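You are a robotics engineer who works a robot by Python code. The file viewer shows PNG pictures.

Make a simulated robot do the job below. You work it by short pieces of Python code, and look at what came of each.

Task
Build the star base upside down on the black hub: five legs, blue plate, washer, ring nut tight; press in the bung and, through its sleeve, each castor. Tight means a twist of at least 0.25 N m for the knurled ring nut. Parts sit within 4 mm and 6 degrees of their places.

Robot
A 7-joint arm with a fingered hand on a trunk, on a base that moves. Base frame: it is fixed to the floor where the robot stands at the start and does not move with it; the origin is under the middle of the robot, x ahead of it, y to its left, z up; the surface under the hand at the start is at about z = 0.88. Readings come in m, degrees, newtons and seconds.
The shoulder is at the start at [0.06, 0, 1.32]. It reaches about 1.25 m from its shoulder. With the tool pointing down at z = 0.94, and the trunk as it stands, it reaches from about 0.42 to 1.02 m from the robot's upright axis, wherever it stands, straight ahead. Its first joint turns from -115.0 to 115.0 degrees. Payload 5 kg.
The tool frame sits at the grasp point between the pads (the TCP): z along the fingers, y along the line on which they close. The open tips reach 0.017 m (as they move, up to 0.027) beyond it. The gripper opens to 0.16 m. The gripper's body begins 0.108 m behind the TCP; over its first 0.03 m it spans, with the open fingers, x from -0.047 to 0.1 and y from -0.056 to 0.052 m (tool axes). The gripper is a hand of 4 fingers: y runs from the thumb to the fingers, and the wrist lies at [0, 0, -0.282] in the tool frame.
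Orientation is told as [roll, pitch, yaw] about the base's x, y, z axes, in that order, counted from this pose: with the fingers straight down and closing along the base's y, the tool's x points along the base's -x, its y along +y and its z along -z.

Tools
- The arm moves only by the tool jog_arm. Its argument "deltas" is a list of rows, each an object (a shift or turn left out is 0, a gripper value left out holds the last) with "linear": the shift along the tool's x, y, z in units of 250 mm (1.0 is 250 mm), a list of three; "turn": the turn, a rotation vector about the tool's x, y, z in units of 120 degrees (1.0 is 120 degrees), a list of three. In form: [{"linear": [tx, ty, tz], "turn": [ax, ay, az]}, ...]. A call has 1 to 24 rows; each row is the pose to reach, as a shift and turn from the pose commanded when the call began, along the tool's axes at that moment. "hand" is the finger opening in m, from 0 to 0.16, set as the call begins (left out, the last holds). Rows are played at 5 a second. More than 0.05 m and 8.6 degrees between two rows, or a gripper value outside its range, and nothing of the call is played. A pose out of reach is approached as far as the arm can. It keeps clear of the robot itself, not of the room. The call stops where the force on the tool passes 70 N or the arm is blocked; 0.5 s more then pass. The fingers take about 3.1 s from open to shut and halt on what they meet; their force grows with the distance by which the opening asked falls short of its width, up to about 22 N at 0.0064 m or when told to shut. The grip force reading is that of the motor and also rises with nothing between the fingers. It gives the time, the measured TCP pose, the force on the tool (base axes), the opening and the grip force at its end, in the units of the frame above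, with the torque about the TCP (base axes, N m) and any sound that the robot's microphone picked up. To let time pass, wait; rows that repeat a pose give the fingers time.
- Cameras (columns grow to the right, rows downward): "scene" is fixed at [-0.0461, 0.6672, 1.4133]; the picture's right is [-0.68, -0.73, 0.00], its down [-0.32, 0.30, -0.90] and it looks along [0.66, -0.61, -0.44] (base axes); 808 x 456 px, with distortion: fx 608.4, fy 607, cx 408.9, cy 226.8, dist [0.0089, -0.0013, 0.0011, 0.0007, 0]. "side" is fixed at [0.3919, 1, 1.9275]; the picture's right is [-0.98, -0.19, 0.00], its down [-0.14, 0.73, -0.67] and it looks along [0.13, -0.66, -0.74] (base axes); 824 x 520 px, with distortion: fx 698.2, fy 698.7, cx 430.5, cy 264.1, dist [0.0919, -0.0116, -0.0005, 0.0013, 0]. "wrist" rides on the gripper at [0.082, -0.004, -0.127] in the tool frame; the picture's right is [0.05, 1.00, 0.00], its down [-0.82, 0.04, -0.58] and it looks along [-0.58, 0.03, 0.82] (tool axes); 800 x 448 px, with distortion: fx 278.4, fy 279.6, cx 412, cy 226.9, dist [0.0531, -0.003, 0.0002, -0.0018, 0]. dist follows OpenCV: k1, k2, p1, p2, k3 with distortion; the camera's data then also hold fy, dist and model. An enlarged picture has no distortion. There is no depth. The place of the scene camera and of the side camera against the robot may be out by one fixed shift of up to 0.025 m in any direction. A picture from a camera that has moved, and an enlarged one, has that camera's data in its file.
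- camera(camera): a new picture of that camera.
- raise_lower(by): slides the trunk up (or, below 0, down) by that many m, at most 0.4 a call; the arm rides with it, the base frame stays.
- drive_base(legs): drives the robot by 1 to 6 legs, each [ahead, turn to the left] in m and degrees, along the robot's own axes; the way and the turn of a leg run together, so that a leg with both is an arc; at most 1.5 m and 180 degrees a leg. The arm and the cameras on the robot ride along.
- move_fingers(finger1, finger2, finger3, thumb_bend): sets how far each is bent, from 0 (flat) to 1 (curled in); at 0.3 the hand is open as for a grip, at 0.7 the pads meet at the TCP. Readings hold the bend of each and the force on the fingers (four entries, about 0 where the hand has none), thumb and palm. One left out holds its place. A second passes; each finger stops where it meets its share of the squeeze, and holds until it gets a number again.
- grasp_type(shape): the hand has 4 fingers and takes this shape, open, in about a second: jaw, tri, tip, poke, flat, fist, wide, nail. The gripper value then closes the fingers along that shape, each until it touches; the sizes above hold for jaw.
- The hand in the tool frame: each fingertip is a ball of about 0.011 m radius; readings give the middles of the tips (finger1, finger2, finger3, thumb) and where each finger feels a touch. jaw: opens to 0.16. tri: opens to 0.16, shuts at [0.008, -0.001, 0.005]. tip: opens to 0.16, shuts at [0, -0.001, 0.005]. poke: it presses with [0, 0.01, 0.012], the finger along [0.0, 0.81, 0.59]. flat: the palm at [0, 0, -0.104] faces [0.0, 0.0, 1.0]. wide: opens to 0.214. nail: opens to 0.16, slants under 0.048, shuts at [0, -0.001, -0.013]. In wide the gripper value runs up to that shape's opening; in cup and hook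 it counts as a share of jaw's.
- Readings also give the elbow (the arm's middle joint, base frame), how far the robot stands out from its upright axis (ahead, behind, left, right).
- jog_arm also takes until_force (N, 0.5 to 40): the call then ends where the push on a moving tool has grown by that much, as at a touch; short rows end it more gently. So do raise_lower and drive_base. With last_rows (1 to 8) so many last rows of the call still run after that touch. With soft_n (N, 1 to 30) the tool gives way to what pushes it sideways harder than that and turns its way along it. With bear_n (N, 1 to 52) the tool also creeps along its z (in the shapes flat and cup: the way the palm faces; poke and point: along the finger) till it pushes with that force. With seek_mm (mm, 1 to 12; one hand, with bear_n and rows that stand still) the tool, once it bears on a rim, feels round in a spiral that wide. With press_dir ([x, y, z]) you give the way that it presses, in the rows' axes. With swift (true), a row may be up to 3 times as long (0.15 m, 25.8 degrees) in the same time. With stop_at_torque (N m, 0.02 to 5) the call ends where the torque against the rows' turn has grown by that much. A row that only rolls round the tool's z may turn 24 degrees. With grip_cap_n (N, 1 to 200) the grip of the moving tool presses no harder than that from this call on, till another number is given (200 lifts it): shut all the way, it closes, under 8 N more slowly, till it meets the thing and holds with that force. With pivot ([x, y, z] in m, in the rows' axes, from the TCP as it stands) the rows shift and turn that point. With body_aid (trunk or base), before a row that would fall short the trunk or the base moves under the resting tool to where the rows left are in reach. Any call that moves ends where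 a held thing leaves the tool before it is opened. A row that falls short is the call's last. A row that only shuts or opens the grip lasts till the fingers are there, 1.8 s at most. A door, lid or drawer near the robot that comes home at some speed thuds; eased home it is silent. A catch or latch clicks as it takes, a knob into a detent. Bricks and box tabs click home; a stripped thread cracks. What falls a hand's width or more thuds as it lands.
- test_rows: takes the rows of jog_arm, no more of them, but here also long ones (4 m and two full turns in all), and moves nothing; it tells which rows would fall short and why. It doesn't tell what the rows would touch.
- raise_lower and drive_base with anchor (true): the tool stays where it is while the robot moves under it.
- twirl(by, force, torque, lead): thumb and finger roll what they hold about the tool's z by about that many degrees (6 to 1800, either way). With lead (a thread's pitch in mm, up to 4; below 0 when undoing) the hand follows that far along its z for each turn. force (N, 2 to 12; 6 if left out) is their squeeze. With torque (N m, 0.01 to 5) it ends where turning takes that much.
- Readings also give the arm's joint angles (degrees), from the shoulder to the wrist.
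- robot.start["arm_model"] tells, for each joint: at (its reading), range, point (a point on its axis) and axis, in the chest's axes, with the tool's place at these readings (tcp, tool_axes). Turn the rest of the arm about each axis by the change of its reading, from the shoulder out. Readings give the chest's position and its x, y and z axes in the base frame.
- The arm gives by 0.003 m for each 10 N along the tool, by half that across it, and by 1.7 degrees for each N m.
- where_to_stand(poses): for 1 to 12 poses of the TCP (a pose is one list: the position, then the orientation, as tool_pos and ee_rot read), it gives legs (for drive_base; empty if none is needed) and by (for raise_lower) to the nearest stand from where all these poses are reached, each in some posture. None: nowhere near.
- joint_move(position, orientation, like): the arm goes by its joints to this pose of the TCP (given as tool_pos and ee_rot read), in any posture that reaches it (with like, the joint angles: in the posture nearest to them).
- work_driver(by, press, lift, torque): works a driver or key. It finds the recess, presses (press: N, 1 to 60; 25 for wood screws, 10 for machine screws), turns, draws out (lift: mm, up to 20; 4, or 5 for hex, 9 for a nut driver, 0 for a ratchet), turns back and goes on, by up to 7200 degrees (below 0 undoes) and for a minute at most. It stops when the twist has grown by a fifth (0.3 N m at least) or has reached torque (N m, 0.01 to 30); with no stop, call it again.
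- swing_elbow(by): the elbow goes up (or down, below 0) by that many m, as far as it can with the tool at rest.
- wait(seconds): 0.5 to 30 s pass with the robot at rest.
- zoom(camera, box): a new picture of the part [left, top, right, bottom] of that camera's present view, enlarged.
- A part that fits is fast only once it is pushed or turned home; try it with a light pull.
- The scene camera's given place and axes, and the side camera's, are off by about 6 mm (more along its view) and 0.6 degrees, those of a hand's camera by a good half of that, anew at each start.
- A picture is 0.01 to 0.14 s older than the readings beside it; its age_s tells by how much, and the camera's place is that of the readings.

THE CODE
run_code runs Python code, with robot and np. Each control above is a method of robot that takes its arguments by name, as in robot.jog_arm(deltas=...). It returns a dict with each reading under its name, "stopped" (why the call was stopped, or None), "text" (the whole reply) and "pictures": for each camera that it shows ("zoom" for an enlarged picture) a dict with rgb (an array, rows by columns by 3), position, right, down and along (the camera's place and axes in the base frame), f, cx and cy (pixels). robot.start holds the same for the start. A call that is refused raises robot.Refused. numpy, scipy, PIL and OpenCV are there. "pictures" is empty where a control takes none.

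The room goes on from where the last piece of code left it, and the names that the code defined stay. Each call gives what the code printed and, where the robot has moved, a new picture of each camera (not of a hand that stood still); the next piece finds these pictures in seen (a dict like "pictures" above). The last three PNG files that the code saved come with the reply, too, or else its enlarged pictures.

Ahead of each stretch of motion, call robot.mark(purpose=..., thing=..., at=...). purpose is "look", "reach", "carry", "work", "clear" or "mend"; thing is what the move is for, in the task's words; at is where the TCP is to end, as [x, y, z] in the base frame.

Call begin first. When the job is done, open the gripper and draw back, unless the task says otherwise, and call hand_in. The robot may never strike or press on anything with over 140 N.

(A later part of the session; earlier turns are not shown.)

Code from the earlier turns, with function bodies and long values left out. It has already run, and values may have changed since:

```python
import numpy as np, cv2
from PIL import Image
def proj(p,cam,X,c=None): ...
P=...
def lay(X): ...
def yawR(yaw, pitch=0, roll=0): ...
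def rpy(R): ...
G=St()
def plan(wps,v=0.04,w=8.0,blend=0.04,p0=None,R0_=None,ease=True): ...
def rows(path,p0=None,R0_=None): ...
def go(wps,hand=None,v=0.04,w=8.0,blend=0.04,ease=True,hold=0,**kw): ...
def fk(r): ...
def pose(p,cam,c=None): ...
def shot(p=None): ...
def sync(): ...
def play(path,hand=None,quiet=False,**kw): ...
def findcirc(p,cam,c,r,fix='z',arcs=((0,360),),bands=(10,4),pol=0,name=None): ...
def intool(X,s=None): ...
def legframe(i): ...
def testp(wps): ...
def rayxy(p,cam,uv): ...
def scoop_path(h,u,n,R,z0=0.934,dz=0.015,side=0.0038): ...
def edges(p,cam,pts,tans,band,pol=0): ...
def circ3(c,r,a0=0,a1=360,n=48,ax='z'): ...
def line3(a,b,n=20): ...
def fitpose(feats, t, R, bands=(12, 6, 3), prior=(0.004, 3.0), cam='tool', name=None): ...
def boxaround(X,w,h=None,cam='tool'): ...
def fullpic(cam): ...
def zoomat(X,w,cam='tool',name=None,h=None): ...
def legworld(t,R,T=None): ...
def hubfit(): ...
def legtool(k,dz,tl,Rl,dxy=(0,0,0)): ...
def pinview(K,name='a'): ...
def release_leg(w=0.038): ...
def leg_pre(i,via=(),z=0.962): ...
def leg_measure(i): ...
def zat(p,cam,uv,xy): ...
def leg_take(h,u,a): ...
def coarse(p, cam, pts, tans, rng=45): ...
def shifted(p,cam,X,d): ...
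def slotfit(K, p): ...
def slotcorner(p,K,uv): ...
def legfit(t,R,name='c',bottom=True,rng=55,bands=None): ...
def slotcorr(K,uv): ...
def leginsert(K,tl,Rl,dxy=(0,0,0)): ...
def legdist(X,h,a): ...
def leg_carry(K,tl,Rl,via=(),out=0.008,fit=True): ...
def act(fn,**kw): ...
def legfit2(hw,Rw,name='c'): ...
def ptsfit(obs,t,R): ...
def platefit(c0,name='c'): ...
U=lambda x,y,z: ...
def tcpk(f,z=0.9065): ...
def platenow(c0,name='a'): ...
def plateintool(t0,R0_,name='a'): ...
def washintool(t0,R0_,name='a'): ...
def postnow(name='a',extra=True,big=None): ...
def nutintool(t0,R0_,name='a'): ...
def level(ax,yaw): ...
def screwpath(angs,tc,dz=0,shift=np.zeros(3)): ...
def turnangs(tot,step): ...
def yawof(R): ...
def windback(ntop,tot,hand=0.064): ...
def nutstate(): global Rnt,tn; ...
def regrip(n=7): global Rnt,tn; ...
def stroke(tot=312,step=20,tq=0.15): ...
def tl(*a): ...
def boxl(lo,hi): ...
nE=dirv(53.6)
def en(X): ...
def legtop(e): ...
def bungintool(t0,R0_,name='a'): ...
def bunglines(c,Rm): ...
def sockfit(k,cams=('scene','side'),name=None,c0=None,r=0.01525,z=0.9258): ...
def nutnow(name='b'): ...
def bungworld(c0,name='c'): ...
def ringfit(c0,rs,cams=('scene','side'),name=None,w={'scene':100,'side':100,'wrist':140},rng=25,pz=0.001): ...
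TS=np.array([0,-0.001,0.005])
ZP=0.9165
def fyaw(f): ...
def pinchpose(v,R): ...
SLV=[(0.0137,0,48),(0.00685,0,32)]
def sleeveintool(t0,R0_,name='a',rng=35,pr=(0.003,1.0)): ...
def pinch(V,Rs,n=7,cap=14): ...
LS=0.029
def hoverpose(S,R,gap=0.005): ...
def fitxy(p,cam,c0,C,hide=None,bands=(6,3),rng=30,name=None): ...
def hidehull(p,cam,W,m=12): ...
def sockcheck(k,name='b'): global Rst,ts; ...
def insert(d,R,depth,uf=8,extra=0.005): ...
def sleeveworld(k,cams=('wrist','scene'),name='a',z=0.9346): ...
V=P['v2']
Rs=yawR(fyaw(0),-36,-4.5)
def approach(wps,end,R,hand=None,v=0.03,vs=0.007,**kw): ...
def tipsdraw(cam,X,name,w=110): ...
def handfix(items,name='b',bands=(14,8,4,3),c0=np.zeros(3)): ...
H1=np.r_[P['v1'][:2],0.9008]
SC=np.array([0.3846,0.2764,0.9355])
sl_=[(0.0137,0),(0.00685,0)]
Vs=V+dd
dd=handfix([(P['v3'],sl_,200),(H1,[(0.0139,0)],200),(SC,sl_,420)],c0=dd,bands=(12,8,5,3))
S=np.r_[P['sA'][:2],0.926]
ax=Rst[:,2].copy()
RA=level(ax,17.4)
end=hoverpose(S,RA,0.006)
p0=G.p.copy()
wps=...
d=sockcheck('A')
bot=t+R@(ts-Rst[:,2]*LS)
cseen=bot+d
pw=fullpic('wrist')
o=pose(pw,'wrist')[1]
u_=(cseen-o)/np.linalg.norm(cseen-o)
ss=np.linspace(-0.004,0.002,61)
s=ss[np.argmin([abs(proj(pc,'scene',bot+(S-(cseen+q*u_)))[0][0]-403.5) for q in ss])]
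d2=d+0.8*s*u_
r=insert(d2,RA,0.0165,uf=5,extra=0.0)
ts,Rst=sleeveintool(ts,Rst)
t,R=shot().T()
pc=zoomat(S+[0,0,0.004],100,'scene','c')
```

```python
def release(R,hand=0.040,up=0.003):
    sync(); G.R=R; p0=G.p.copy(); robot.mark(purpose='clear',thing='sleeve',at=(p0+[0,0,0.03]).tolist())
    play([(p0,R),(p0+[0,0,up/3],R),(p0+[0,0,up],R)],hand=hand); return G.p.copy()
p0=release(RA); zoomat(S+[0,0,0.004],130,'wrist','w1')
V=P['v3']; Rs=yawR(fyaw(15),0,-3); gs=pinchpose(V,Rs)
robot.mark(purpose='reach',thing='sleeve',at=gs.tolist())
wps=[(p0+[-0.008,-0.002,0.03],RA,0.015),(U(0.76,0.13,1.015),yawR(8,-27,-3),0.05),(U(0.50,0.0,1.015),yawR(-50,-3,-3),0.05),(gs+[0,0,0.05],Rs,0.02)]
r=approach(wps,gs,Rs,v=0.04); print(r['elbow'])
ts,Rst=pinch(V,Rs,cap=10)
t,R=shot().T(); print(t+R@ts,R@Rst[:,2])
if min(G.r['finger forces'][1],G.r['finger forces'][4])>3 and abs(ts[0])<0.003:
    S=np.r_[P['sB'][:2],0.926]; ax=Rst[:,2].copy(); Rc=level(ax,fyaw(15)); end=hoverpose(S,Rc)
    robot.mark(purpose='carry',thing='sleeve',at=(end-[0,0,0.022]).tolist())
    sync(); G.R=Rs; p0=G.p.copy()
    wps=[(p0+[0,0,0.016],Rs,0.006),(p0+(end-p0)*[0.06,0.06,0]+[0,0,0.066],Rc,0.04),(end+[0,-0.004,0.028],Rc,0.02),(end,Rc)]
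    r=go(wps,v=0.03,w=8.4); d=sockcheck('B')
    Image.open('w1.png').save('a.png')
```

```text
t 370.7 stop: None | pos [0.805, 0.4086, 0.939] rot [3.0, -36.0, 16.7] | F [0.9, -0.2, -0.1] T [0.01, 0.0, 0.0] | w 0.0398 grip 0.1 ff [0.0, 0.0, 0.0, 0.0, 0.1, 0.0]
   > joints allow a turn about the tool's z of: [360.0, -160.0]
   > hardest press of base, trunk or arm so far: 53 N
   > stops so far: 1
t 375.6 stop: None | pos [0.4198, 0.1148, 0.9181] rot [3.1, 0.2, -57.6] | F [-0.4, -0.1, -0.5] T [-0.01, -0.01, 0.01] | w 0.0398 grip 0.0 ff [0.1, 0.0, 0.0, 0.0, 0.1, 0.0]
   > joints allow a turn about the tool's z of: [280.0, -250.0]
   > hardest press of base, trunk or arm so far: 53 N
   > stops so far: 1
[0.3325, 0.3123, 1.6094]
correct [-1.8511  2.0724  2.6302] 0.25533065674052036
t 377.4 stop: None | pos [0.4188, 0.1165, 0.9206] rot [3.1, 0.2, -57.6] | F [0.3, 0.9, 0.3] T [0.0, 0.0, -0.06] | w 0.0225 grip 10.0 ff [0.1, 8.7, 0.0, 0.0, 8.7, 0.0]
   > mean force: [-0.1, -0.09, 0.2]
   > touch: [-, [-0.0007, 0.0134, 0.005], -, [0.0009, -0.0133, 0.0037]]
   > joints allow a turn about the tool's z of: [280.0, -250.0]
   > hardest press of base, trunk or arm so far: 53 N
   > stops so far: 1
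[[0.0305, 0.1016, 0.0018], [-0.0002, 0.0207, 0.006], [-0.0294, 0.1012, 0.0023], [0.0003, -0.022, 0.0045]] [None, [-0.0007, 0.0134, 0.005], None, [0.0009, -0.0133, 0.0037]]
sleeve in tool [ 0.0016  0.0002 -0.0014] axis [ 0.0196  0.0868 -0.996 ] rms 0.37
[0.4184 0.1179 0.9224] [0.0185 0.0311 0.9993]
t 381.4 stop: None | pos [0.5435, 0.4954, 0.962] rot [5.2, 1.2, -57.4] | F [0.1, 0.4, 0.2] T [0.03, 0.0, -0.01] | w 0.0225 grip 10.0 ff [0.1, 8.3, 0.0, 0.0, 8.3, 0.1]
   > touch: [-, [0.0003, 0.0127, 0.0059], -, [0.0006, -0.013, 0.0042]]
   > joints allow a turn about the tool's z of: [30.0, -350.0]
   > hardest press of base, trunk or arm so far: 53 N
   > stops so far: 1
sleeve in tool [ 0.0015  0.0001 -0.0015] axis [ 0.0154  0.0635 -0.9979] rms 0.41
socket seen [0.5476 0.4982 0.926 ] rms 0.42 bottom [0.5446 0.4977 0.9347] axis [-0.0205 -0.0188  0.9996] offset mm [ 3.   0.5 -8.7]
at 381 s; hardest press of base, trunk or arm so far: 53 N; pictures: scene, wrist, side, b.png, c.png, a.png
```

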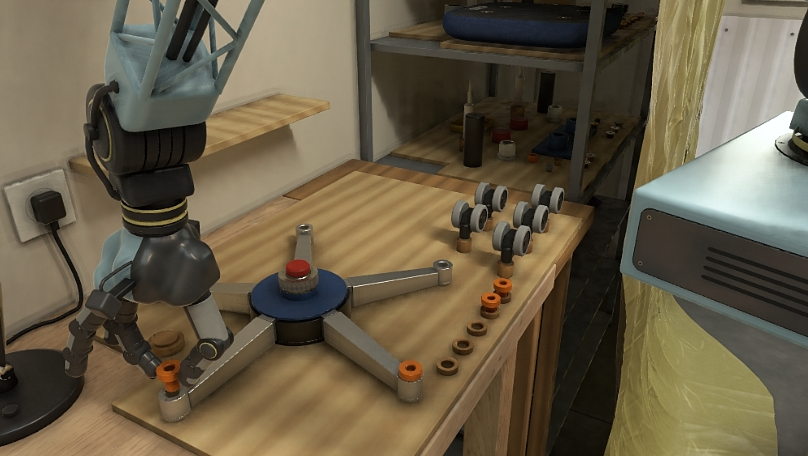

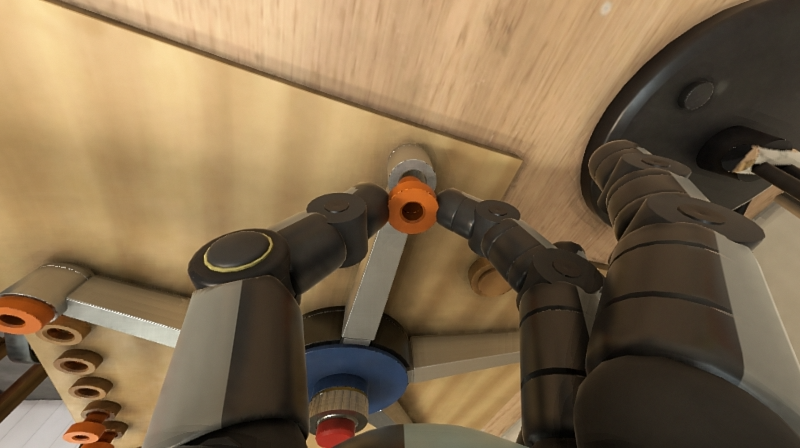

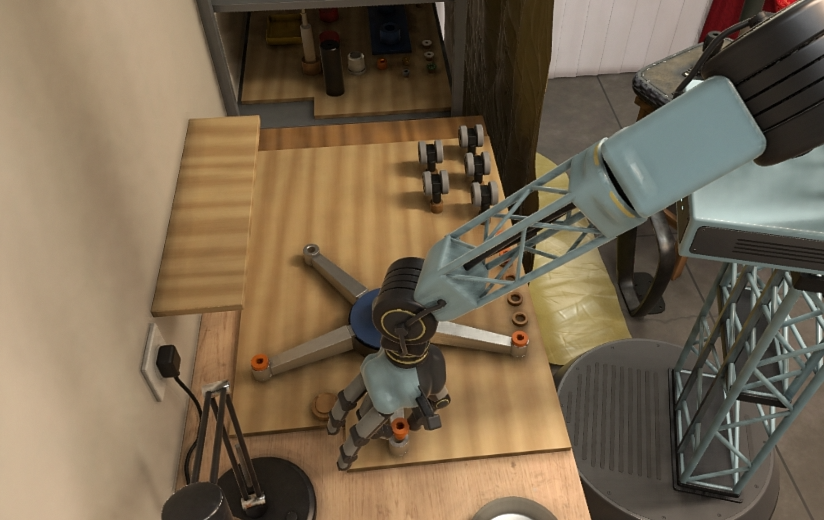

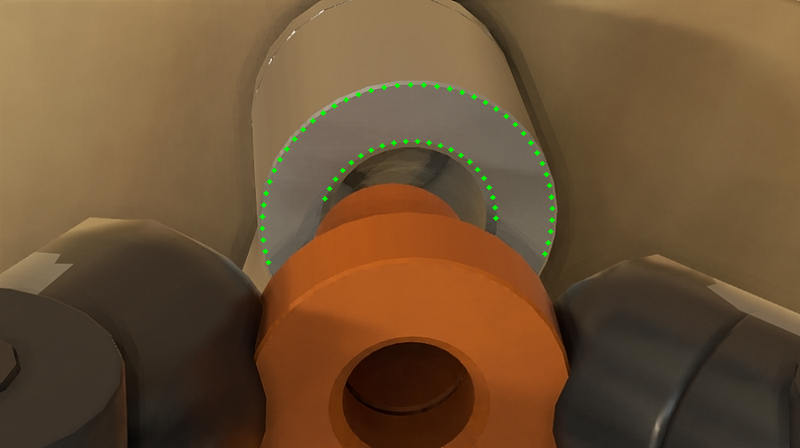

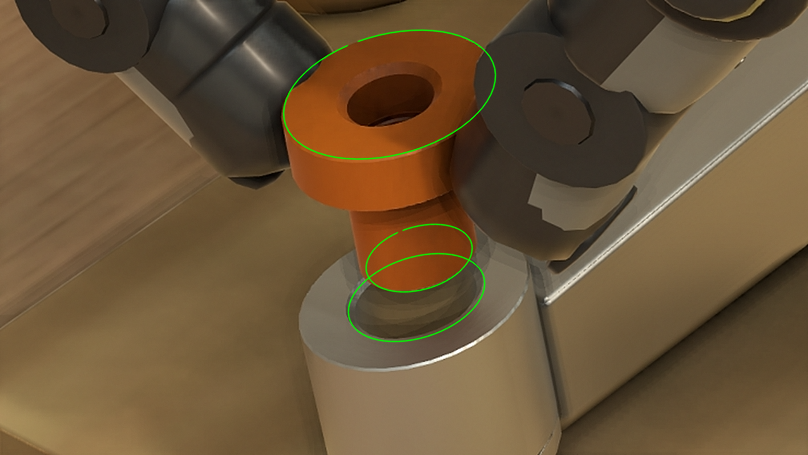

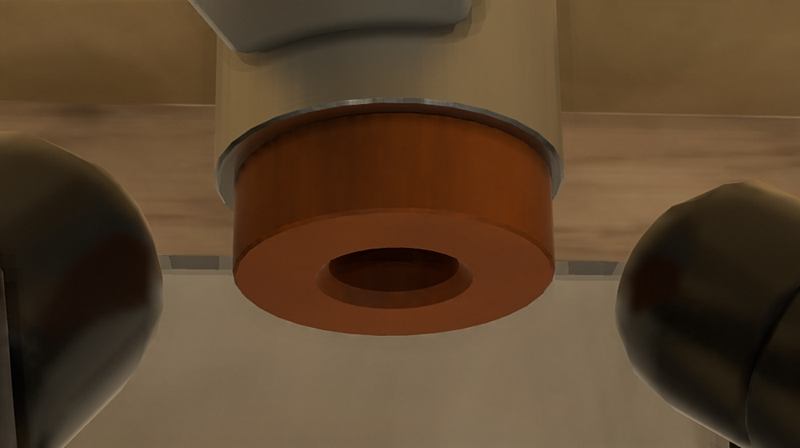

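```python
r=insert(d-[0.0003,0.0002,0],Rc,0.016,uf=5,extra=0.0)
ts,Rst=sleeveintool(ts,Rst); t,R=shot().T(); print('top',t+R@ts,R@Rst[:,2])
if (t+R@ts)[2]<0.943:
    p0=release(Rc); sleeveworld('B',z=0.9355)
print(G.r['joint angles'],G.r['elbow'])
am=robot.start['arm_model']; print(am)
for p,R,r in G.log[-9:]: print(r['tool_pos'],r['ee_rot'],r['joint angles'])
```

```text
t 383.7 stop: None | pos [0.5478, 0.497, 0.9373] rot [5.2, 1.2, -57.4] | F [-0.4, -1.3, 0.1] T [0.0, 0.02, 0.01] | w 0.0226 grip 9.7 ff [0.1, 8.0, 0.0, 0.0, 8.2, 0.0]
   > touch: [-, [0.0003, 0.0133, 0.005], -, [0.0003, -0.0127, 0.0044]]
   > joints allow a turn about the tool's z of: [30.0, -350.0]
   > hardest press of base, trunk or arm so far: 53 N
   > stops so far: 1
sleeve in tool [ 0.0015 -0.0001 -0.0015] axis [ 0.0212  0.0562 -0.9982] rms 0.30
top [0.5471 0.498  0.9388] [-0.03   -0.0187  0.9994]
t 385.8 stop: None | pos [0.5465, 0.4996, 0.9385] rot [5.3, 1.2, -57.4] | F [-1.2, -0.6, 0.1] T [-0.02, -0.01, 0.0] | w 0.04 grip 0.1 ff [0.1, 0.0, 0.0, 0.0, 0.0, 0.0]
   > joints allow a turn about the tool's z of: [30.0, -350.0]
   > hardest press of base, trunk or arm so far: 53 N
   > stops so far: 1
wrist sleeve top [0.5479 0.4987 0.9349]
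scene sleeve top [0.5471 0.498  0.9354]
[-75.4, 60.1, -41.4, 101.1, -116.5, -38.9, 145.6] [0.2026, 0.427, 1.5425]
{'at': [23.71, 28.02, 29.66, 114.84, -20.21, 42.15, -71.76], 'range': [[-112.0, 112.0], [-18.0, 155.0], [-147.0, 147.0], [2.0, 147.0], [-164.0, 164.0], [-115.0, 115.0], [-172.0, 172.0]], 'point': [[0.0599, -0.0001, -0.0999], [0.0599, -0.0001, 0.0001], [0.1243, -0.0283, 0.1323], [0.3135, -0.0881, 0.4231], [0.4407, -0.0618, 0.3411], [0.6404, 0.0042, 0.1088], [0.6404, 0.0043, 0.0388]], 'axis': [[0.0001, 0.0, -1.0], [0.402, 0.9156, 0.0001], [0.4301, -0.1889, 0.8828], [-0.0507, 0.9713, 0.2325], [0.6373, 0.2107, -0.7412], [-0.3132, 0.9497, 0.0007], [0.0, 0.0007, -1.0]], 'slides': [False, False, False, False, False, False, False], 'tcp': [0.6404, 0.0044, -0.1729], 'tool_axes': [[-1.0, -0.0002, 0.0], [-0.0002, 1.0, 0.0007], [0.0, 0.0007, -1.0]]}
[0.4022, 0.165, 0.9196] [4.6, -35.9, -72.3] [-82.5, 58.5, -34.7, 134.9, -4.9, 12.6, 43.0]
[0.8015, 0.4115, 0.9611] [3.0, -36.0, 16.7] [-59.1, 63.4, -40.0, 97.8, -60.5, -21.9, 6.8]
[0.8052, 0.41, 0.9368] [3.0, -36.0, 16.7] [-58.9, 66.2, -40.2, 96.6, -57.3, -22.8, 5.2]
[0.805, 0.4086, 0.939] [3.0, -36.0, 16.7] [-58.8, 65.8, -40.1, 96.7, -57.7, -22.8, 5.2]
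[0.4198, 0.1148, 0.9181] [3.1, 0.2, -57.6] [-52.5, 51.3, -37.1, 143.7, -68.9, -30.7, 62.3]
[0.4188, 0.1165, 0.9206] [3.1, 0.2, -57.6] [-53.5, 51.0, -37.7, 143.9, -69.6, -30.9, 63.3]
[0.5435, 0.4954, 0.962] [5.2, 1.2, -57.4] [-76.4, 58.2, -42.7, 101.9, -118.3, -40.1, 146.7]
[0.5478, 0.497, 0.9373] [5.2, 1.2, -57.4] [-75.2, 60.3, -41.2, 100.9, -116.5, -38.8, 145.5]
[0.5465, 0.4996, 0.9385] [5.3, 1.2, -57.4] [-75.4, 60.1, -41.4, 101.1, -116.5, -38.9, 145.6]
at 386 s; hardest press of base, trunk or arm so far: 53 N; pictures: scene, wrist, side, a.png, c.png
```

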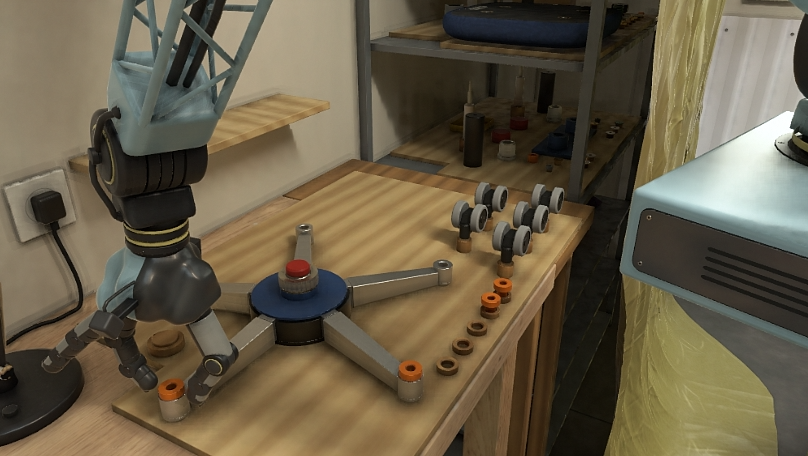

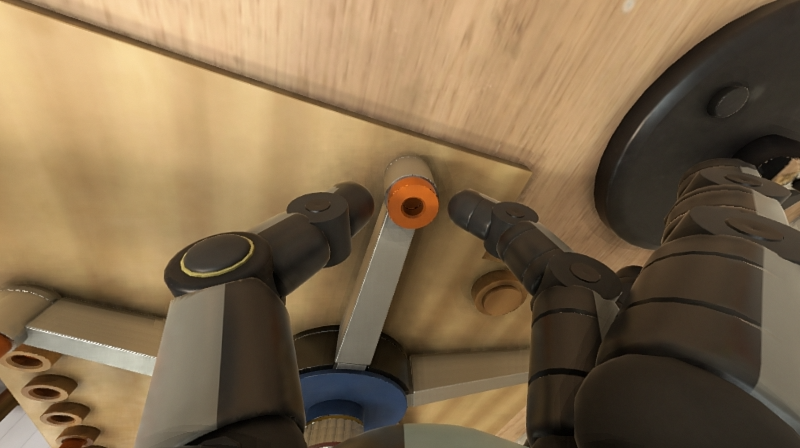

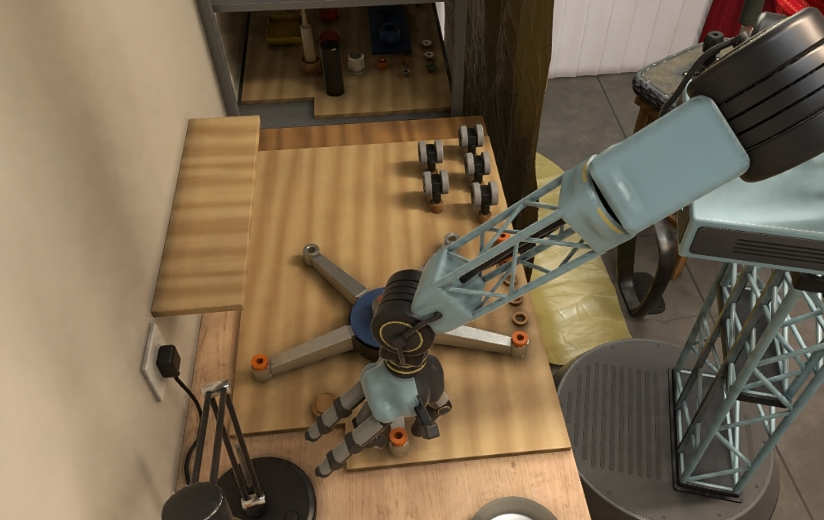

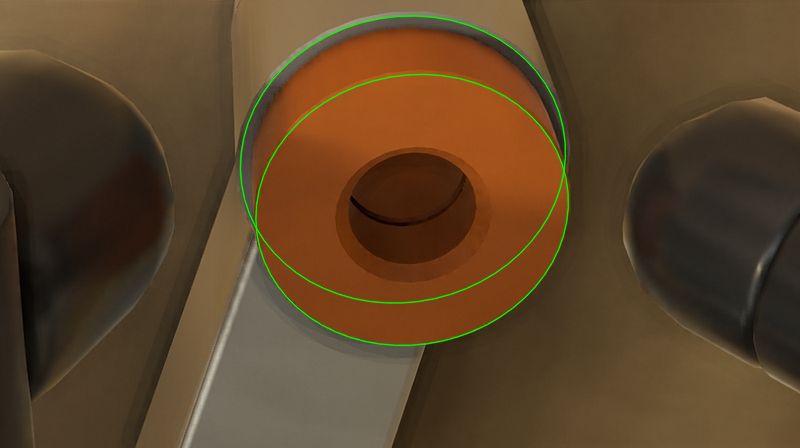

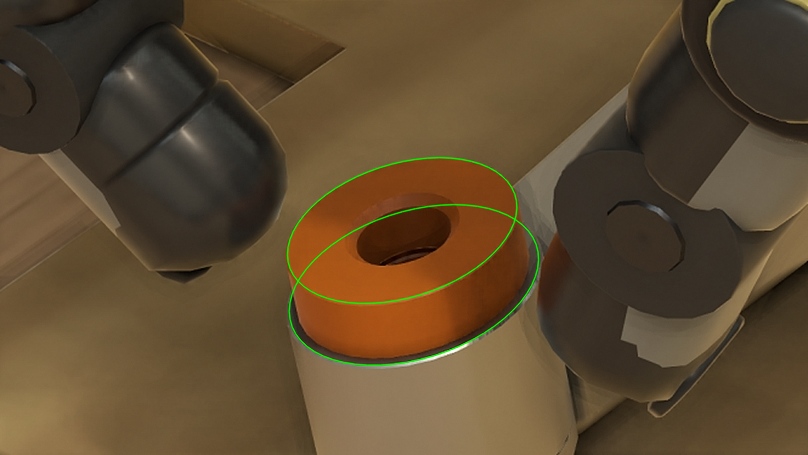

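```python
def testpath(path,every=3):
    # long rows with unwrapped rotation vectors are not needed here: use the planned rows themselves, thinned
    pp=path[every-1::every]+[path[-1]]; r=robot.test_rows(deltas=rows(pp[:24])); ok=r['text'].startswith('every row'); print(r['text'].split('\n')[0]); return ok
V=P['v4']; Rs=yawR(fyaw(35),0,-3); gs=pinchpose(V,Rs)
S=np.r_[P['sE'][:2],0.926]
wps=[(p0+[-0.003,-0.005,0.05],Rc,0.03),(gs+[0.003,0.01,0.066],Rs,0.035)]
ok=testpath([(w[0],w[1]) for w in wps]+[(gs,Rs),(gs+[0,0,0.06],Rs),(S+[0,0,0.06],yawR(fyaw(45),0,-3)),(S+[0,0,0.01],yawR(fyaw(45),0,-3))],1)
assert ok
robot.mark(purpose='reach',thing='sleeve',at=gs.tolist())
r=approach(wps,gs+[0,0,0.001],Rs,v=0.04); print(r['joint angles'],r['elbow'])
ts,Rst=pinch(V,Rs,cap=10)
t,R=shot().T(); print(t+R@ts,R@Rst[:,2])
if min(G.r['finger forces'][1],G.r['finger forces'][4])>3 and abs(ts[0])<0.003:
    ax=Rst[:,2].copy(); Rc=level(ax,fyaw(45)); end=hoverpose(S,Rc)
    robot.mark(purpose='carry',thing='sleeve',at=(end-[0,0,0.022]).tolist())
    sync(); G.R=Rs; p0=G.p.copy()
    wps=[(p0+[0,0,0.016],Rs,0.006),(p0+(end-p0)*[0.05,0.05,0]+[0,0,0.066],Rs,0.04),(end+[-0.004,0,0.024],Rc,0.02),(end,Rc)]
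    r=go(wps,v=0.03,w=8.4); print(r['joint angles'],r['elbow']); d=sockcheck('E')
```

```text
every row is in reach
t 390.3 stop: None | pos [0.4349, 0.07, 0.921] rot [3.2, 0.1, -37.3] | F [0.4, 0.5, 0.2] T [-0.01, -0.04, -0.03] | w 0.0406 grip 0.0 ff [0.0, 0.1, 0.0, 0.1, 0.0, 0.0]
   > joints allow a turn about the tool's z of: [300.0, -220.0]
   > hardest press of base, trunk or arm so far: 53 N
   > stops so far: 1
[-38.9, 48.0, -31.4, 142.9, -70.9, -26.4, 34.0] [0.3812, 0.2301, 1.6274]
correct [-2.4238  0.9098  0.9292] 0.30560870642722415
t 392.1 stop: None | pos [0.4329, 0.0703, 0.9204] rot [3.2, 0.1, -37.3] | F [-0.6, 0.0, -0.6] T [-0.02, -0.05, -0.02] | w 0.0244 grip 10.4 ff [0.0, 7.6, 0.1, 0.0, 7.6, 0.0]
   > mean force: [0.0, 0.16, 0.21]
   > touch: [-, [0.0009, 0.012, 0.0048], -, [-0.0018, -0.0141, 0.004]]
   > joints allow a turn about the tool's z of: [300.0, -220.0]
   > hardest press of base, trunk or arm so far: 53 N
   > stops so far: 1
[[0.0299, 0.101, 0.0016], [-0.0001, 0.0201, 0.006], [-0.0293, 0.1012, 0.0015], [0.0002, -0.0244, 0.0027]] [None, [0.0009, 0.012, 0.0048], None, [-0.0018, -0.0141, 0.004]]
sleeve in tool [ 0.0005 -0.0008 -0.0014] axis [-0.0004  0.0535 -0.9986] rms 0.28
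[0.4323 0.0698 0.9222] [-0.0001 -0.0051  1.    ]
t 395.9 stop: None | pos [0.8044, 0.143, 0.9597] rot [3.2, -0.2, -27.4] | F [0.6, 0.1, -0.1] T [0.0, 0.0, -0.01] | w 0.0243 grip 9.8 ff [0.0, 7.6, 0.0, 0.1, 7.6, 0.1]
   > touch: [-, [0.0015, 0.0124, 0.0053], -, [-0.0009, -0.0136, 0.0038]]
   > joints allow a turn about the tool's z of: [90.0, -280.0]
   > hardest press of base, trunk or arm so far: 53 N
   > stops so far: 1
[-36.6, 63.1, -41.7, 87.8, -124.5, -49.3, 90.3] [0.4465, 0.2521, 1.5219]
sleeve in tool [ 0.0006 -0.0007 -0.0015] axis [-0.0041  0.0576 -0.9983] rms 0.31
socket seen [0.8052 0.1404 0.926 ] rms 0.33 bottom [0.8043 0.1429 0.9325] axis [0.0007 0.0006 1.    ] offset mm [ 0.9 -2.5 -6.5]
at 396 s; hardest press of base, trunk or arm so far: 53 N; pictures: scene, wrist, side, a.png, b.png, c.png
```

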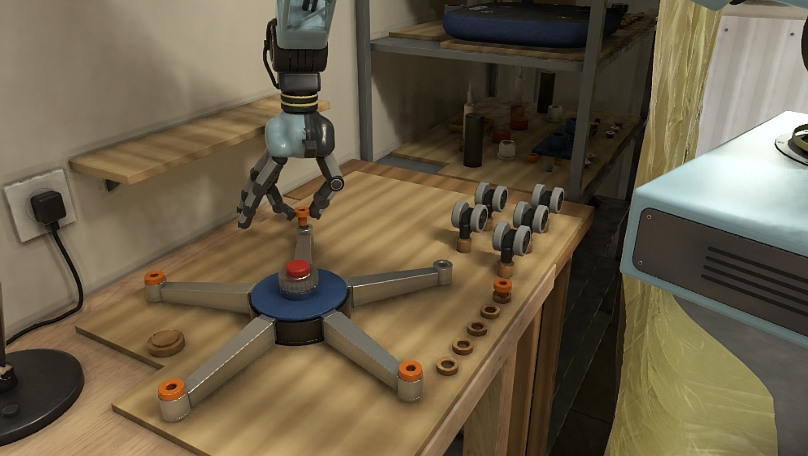

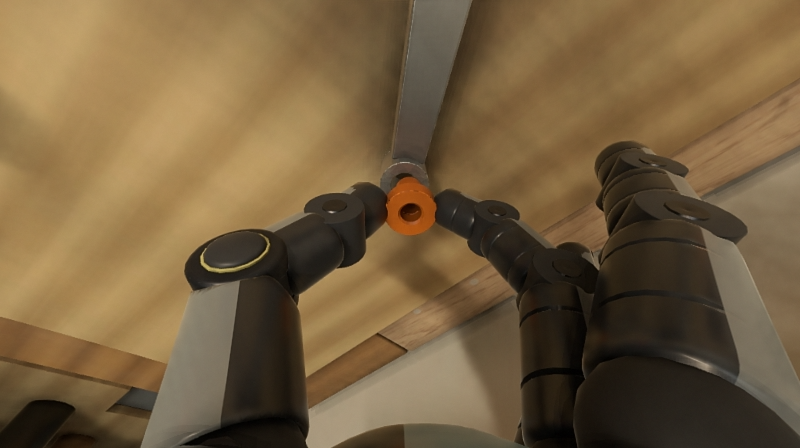

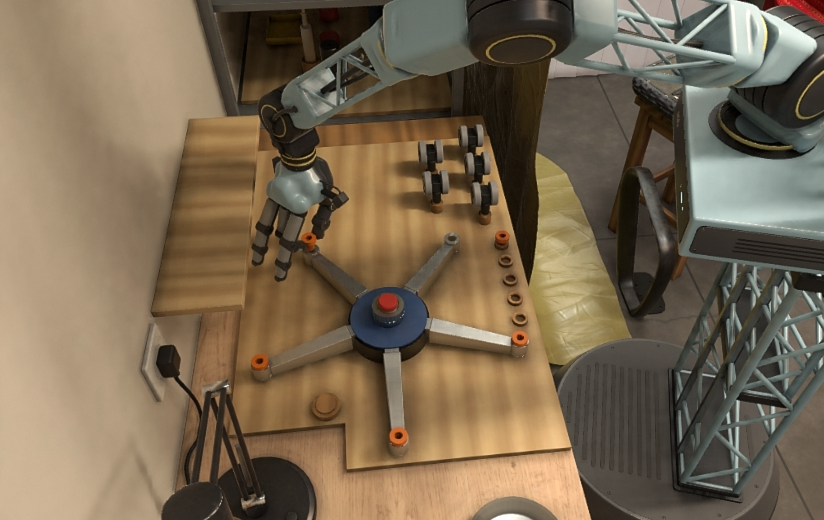

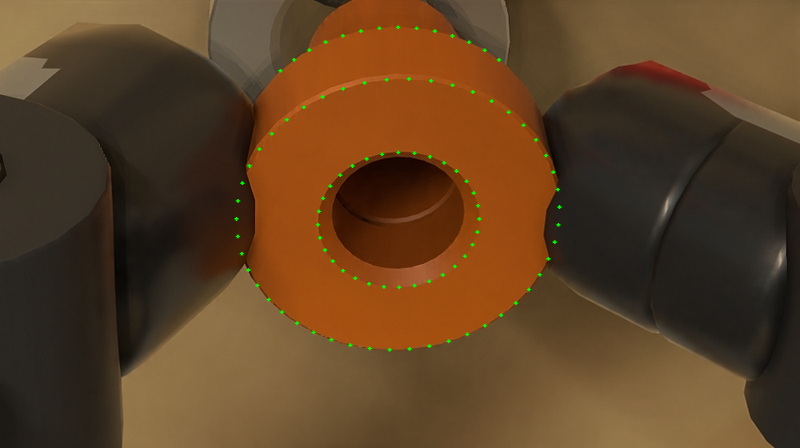

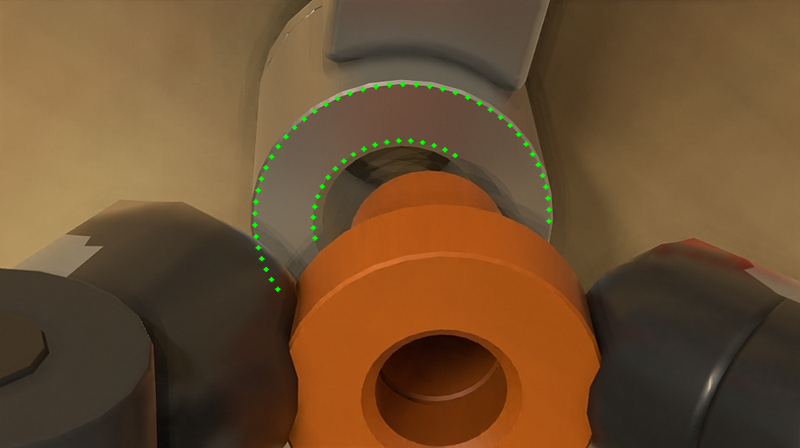

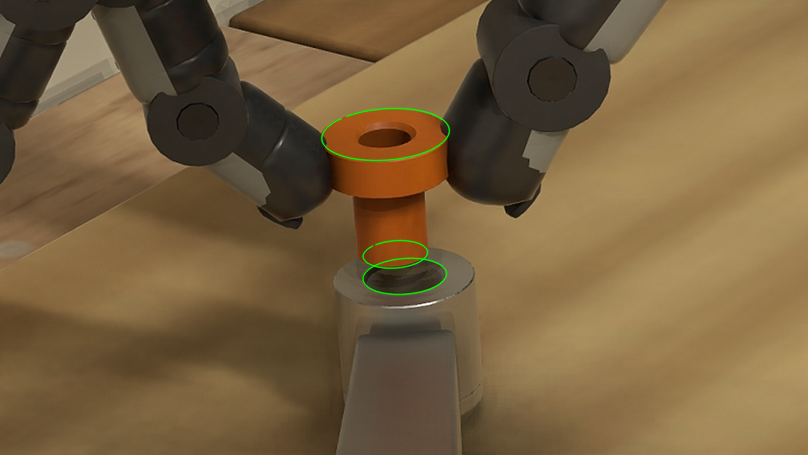

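```python
print(rpy(G.R), rpy(Rc))
```

```text
[  3.0678  -0.0233 -27.6006] [  3.0678  -0.0233 -27.6006]
at 396 s; hardest press of base, trunk or arm so far: 53 N; pictures: none, as the robot has not moved
```

```python
robot.mark(purpose='carry',thing='sleeve',at=(np.array(G.r['tool_pos'])+d-[0,0,0.016]).tolist())
r=insert(d+np.r_[-0.0003*nE[:2],0],Rc,0.016,uf=5,extra=0.0)
zoomat(S+[0,0,0.01],110,'scene','a'); zoomat(S,150,'wrist','b')
```

```text
t 398.0 stop: None | pos [0.8045, 0.141, 0.9366] rot [3.3, -0.3, -27.4] | F [1.2, 0.7, 1.8] T [0.0, -0.02, -0.01] | w 0.0243 grip 9.6 ff [0.2, 8.0, 0.0, 0.1, 7.8, 0.0]
   > touch: [-, [0.001, 0.0125, 0.0056], -, [-0.0007, -0.0133, 0.0041]]
   > joints allow a turn about the tool's z of: [90.0, -280.0]
   > hardest press of base, trunk or arm so far: 53 N
   > stops so far: 1
at 398 s; hardest press of base, trunk or arm so far: 53 N; pictures: scene, wrist, side, a.png, b.png
```

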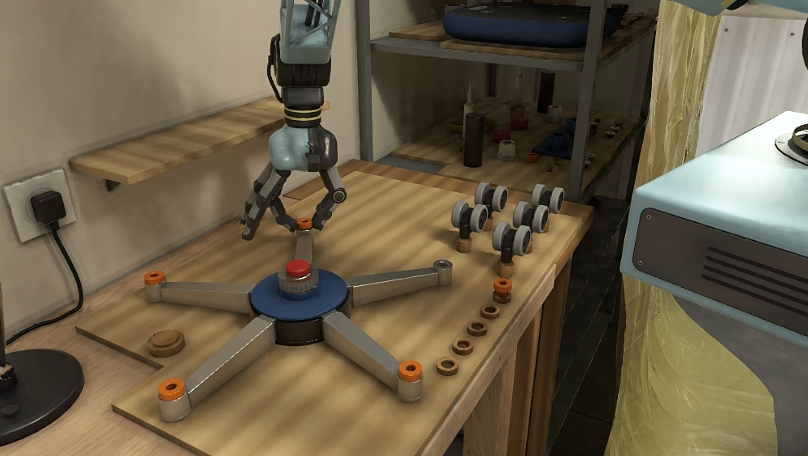

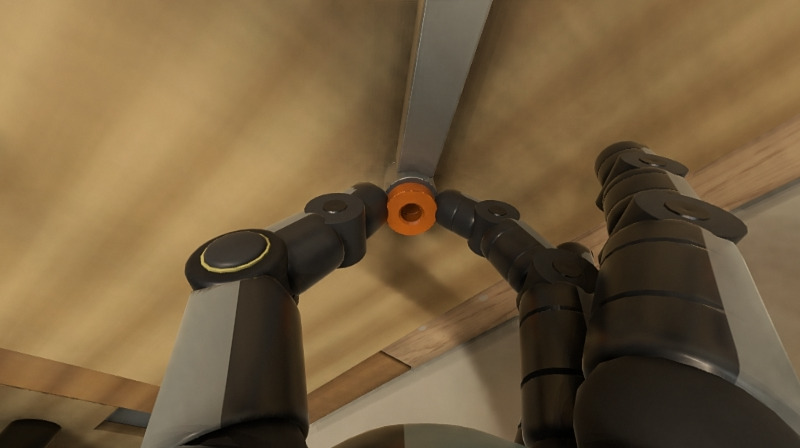

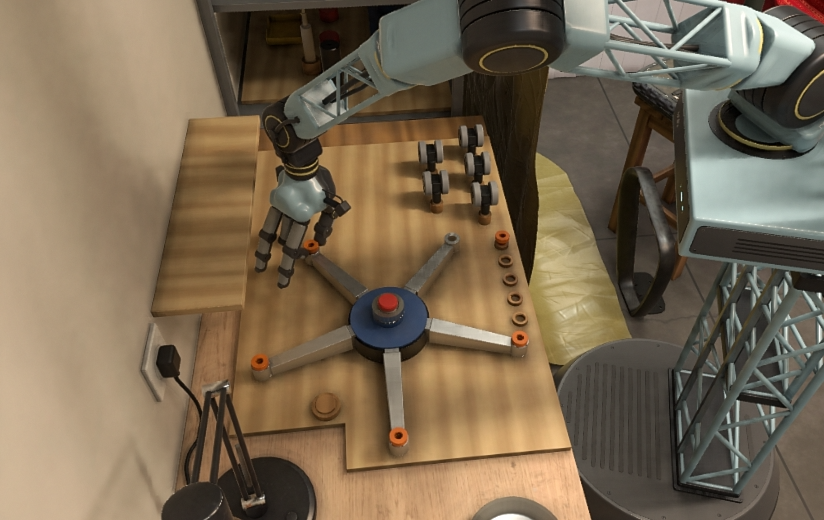

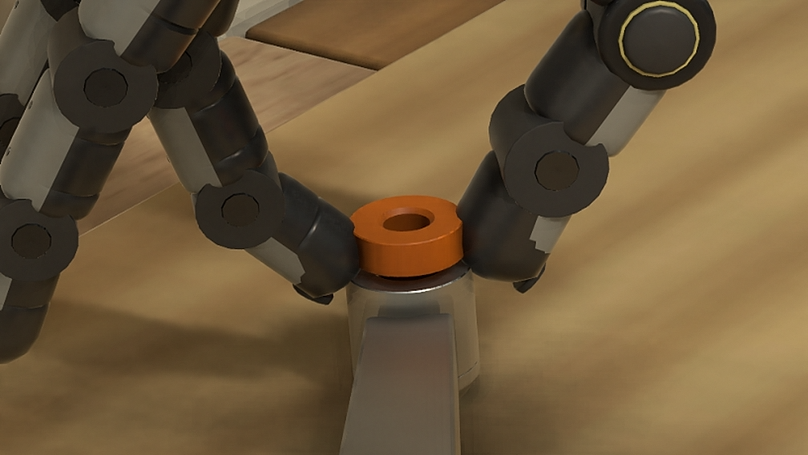

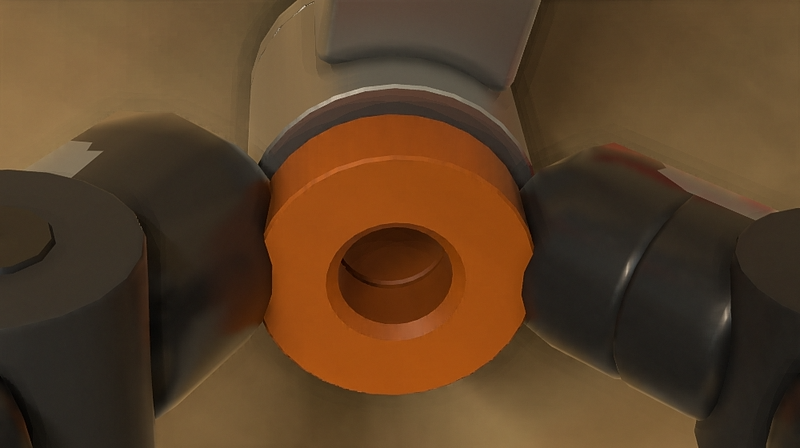

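```python
sync(); G.R=Rc; p1=G.p.copy()
robot.mark(purpose='mend',thing='leg',at=(p1-0.0038*nE).tolist())
r=play([(p1-nE*s,Rc) for s in (0.001,0.002,0.003,0.0038)],until_force=10)
ct,rms=ringfit(np.r_[0.8034,0.1377,0.938],[(0.0137,0,48),(0.00685,0,32)],cams=('scene','side'),name='a',pz=0.002); print(ct,rms,(ct-np.r_[0.8034,0.1377,0.938])@nE)
ts,Rst=sleeveintool(ts,Rst,name='b'); t,R=shot().T(); print(t+R@ts, (t+R@ts-np.r_[0.8034,0.1377,0.938])@nE)
```

```text
t 399.0 stop: None | pos [0.8039, 0.1378, 0.9372] rot [3.4, -0.3, -27.3] | F [-1.1, 2.8, 0.3] T [0.04, -0.01, 0.0] | w 0.0238 grip 10.2 ff [0.0, 9.1, 0.0, 0.0, 7.0, 0.1]
   > touch: [-, [0.0003, 0.0131, 0.0062], -, [-0.0008, -0.013, 0.0036]]
   > joints allow a turn about the tool's z of: [90.0, -280.0]
   > hardest press of base, trunk or arm so far: 53 N
   > stops so far: 1
[0.8038 0.1379 0.9381] 0.4642433216301846 0.00036058646077069626
sleeve in tool [ 0.0004 -0.0002 -0.0014] axis [-0.0369  0.0615 -0.9974] rms 0.39
[0.8038 0.1375 0.9385] 0.0001387138244524545
at 399 s; hardest press of base, trunk or arm so far: 53 N; pictures: scene, wrist, side, a.png, b.png
```

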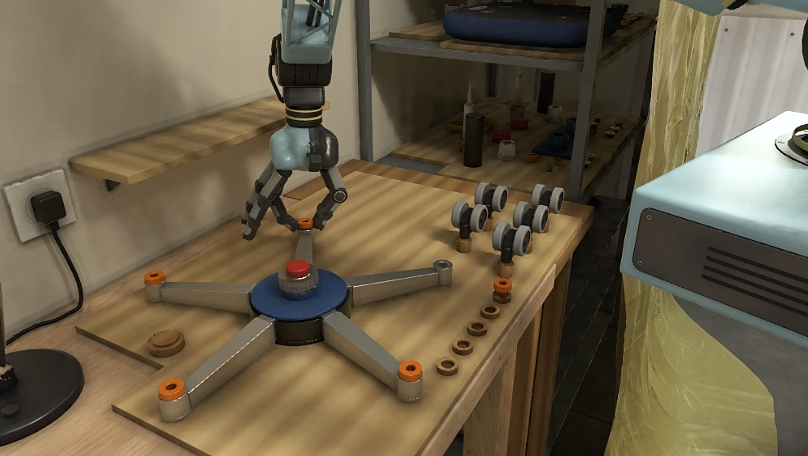

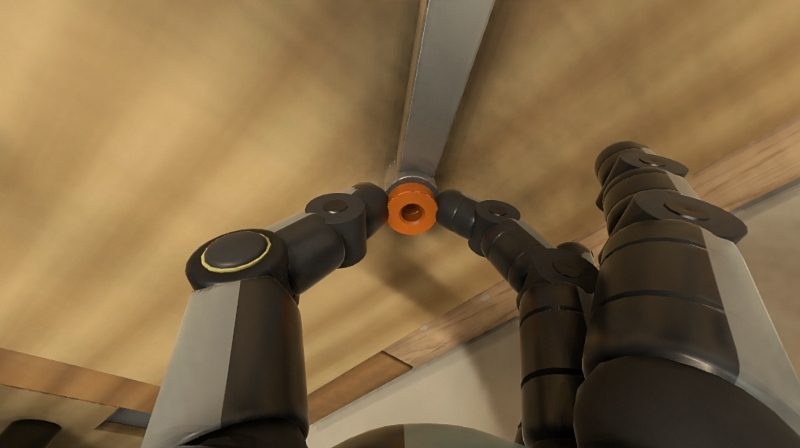

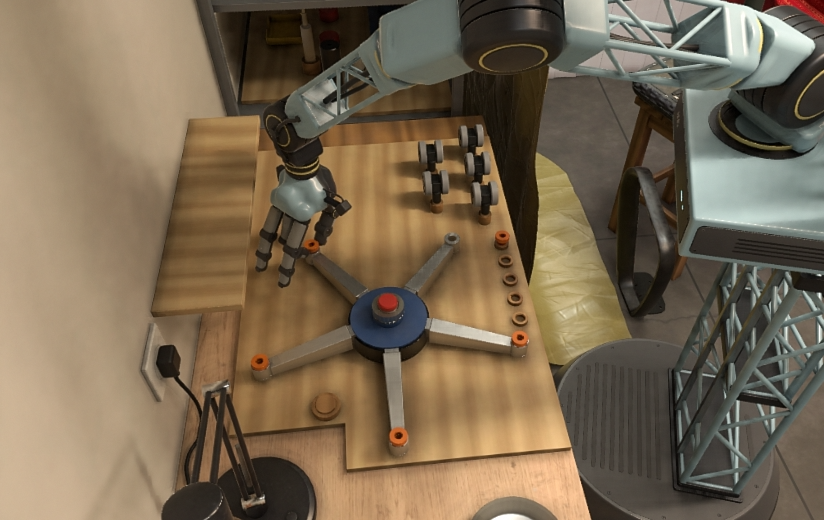

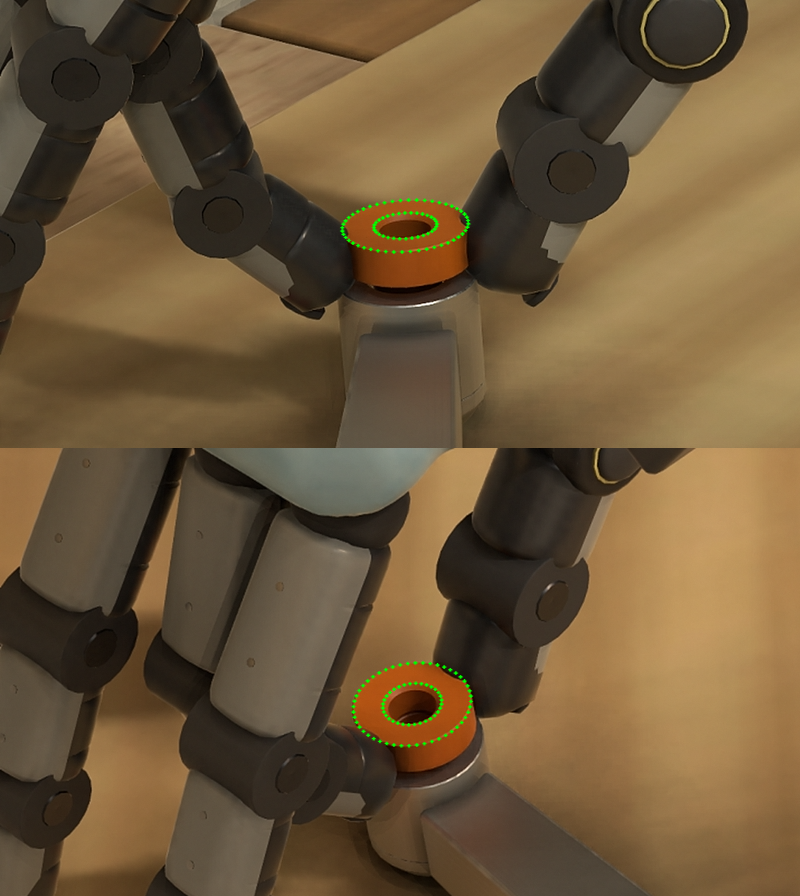

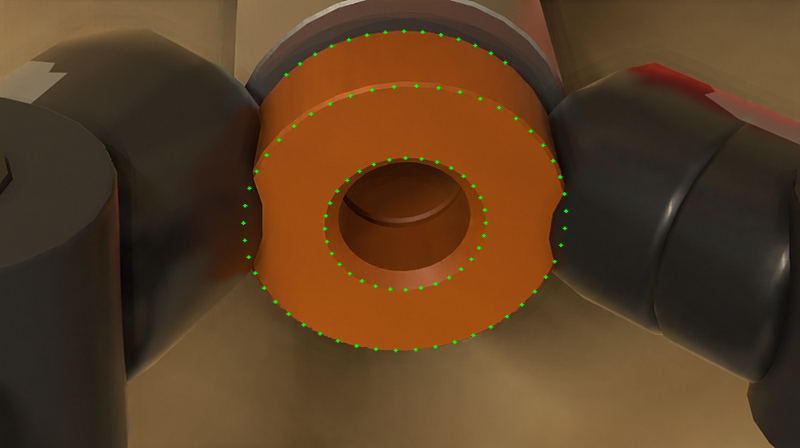

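```python
p0=release(Rc)
P['sE']=np.r_[0.8038,0.1378,0.926]
sleeveworld('E',z=0.9355)
V=P['v5']; V,rms=ringfit(V,SLV,name='b',pz=0.0003); print(V,rms,lay(V))
Rs=yawR(fyaw(50),0,-3); gs=pinchpose(V,Rs)
wps=[(p0+[0,0,0.06],Rc,0.04),(gs+[0.02,0.01,0.085],Rs,0.05)]
testpath(plan(wps+[(gs,Rs)]),1)
```

```text
t 401.1 stop: None | pos [0.8045, 0.1378, 0.9403] rot [3.3, -0.3, -27.3] | F [0.2, -0.9, 0.1] T [-0.03, 0.02, 0.02] | w 0.0397 grip 0.0 ff [0.0, 0.1, 0.1, 0.0, 0.0, 0.0]
   > joints allow a turn about the tool's z of: [90.0, -280.0]
   > hardest press of base, trunk or arm so far: 53 N
   > stops so far: 1
wrist sleeve top [0.8043 0.1373 0.9355]
scene sleeve top [0.8038 0.1378 0.9348]
[0.4471 0.0235 0.9213] 0.49299286418829735 [ 0.4336 -0.1113  0.9213]
every row is in reach
at 401 s; hardest press of base, trunk or arm so far: 53 N; pictures: scene, wrist, side, a.png, c.png, b.png
```

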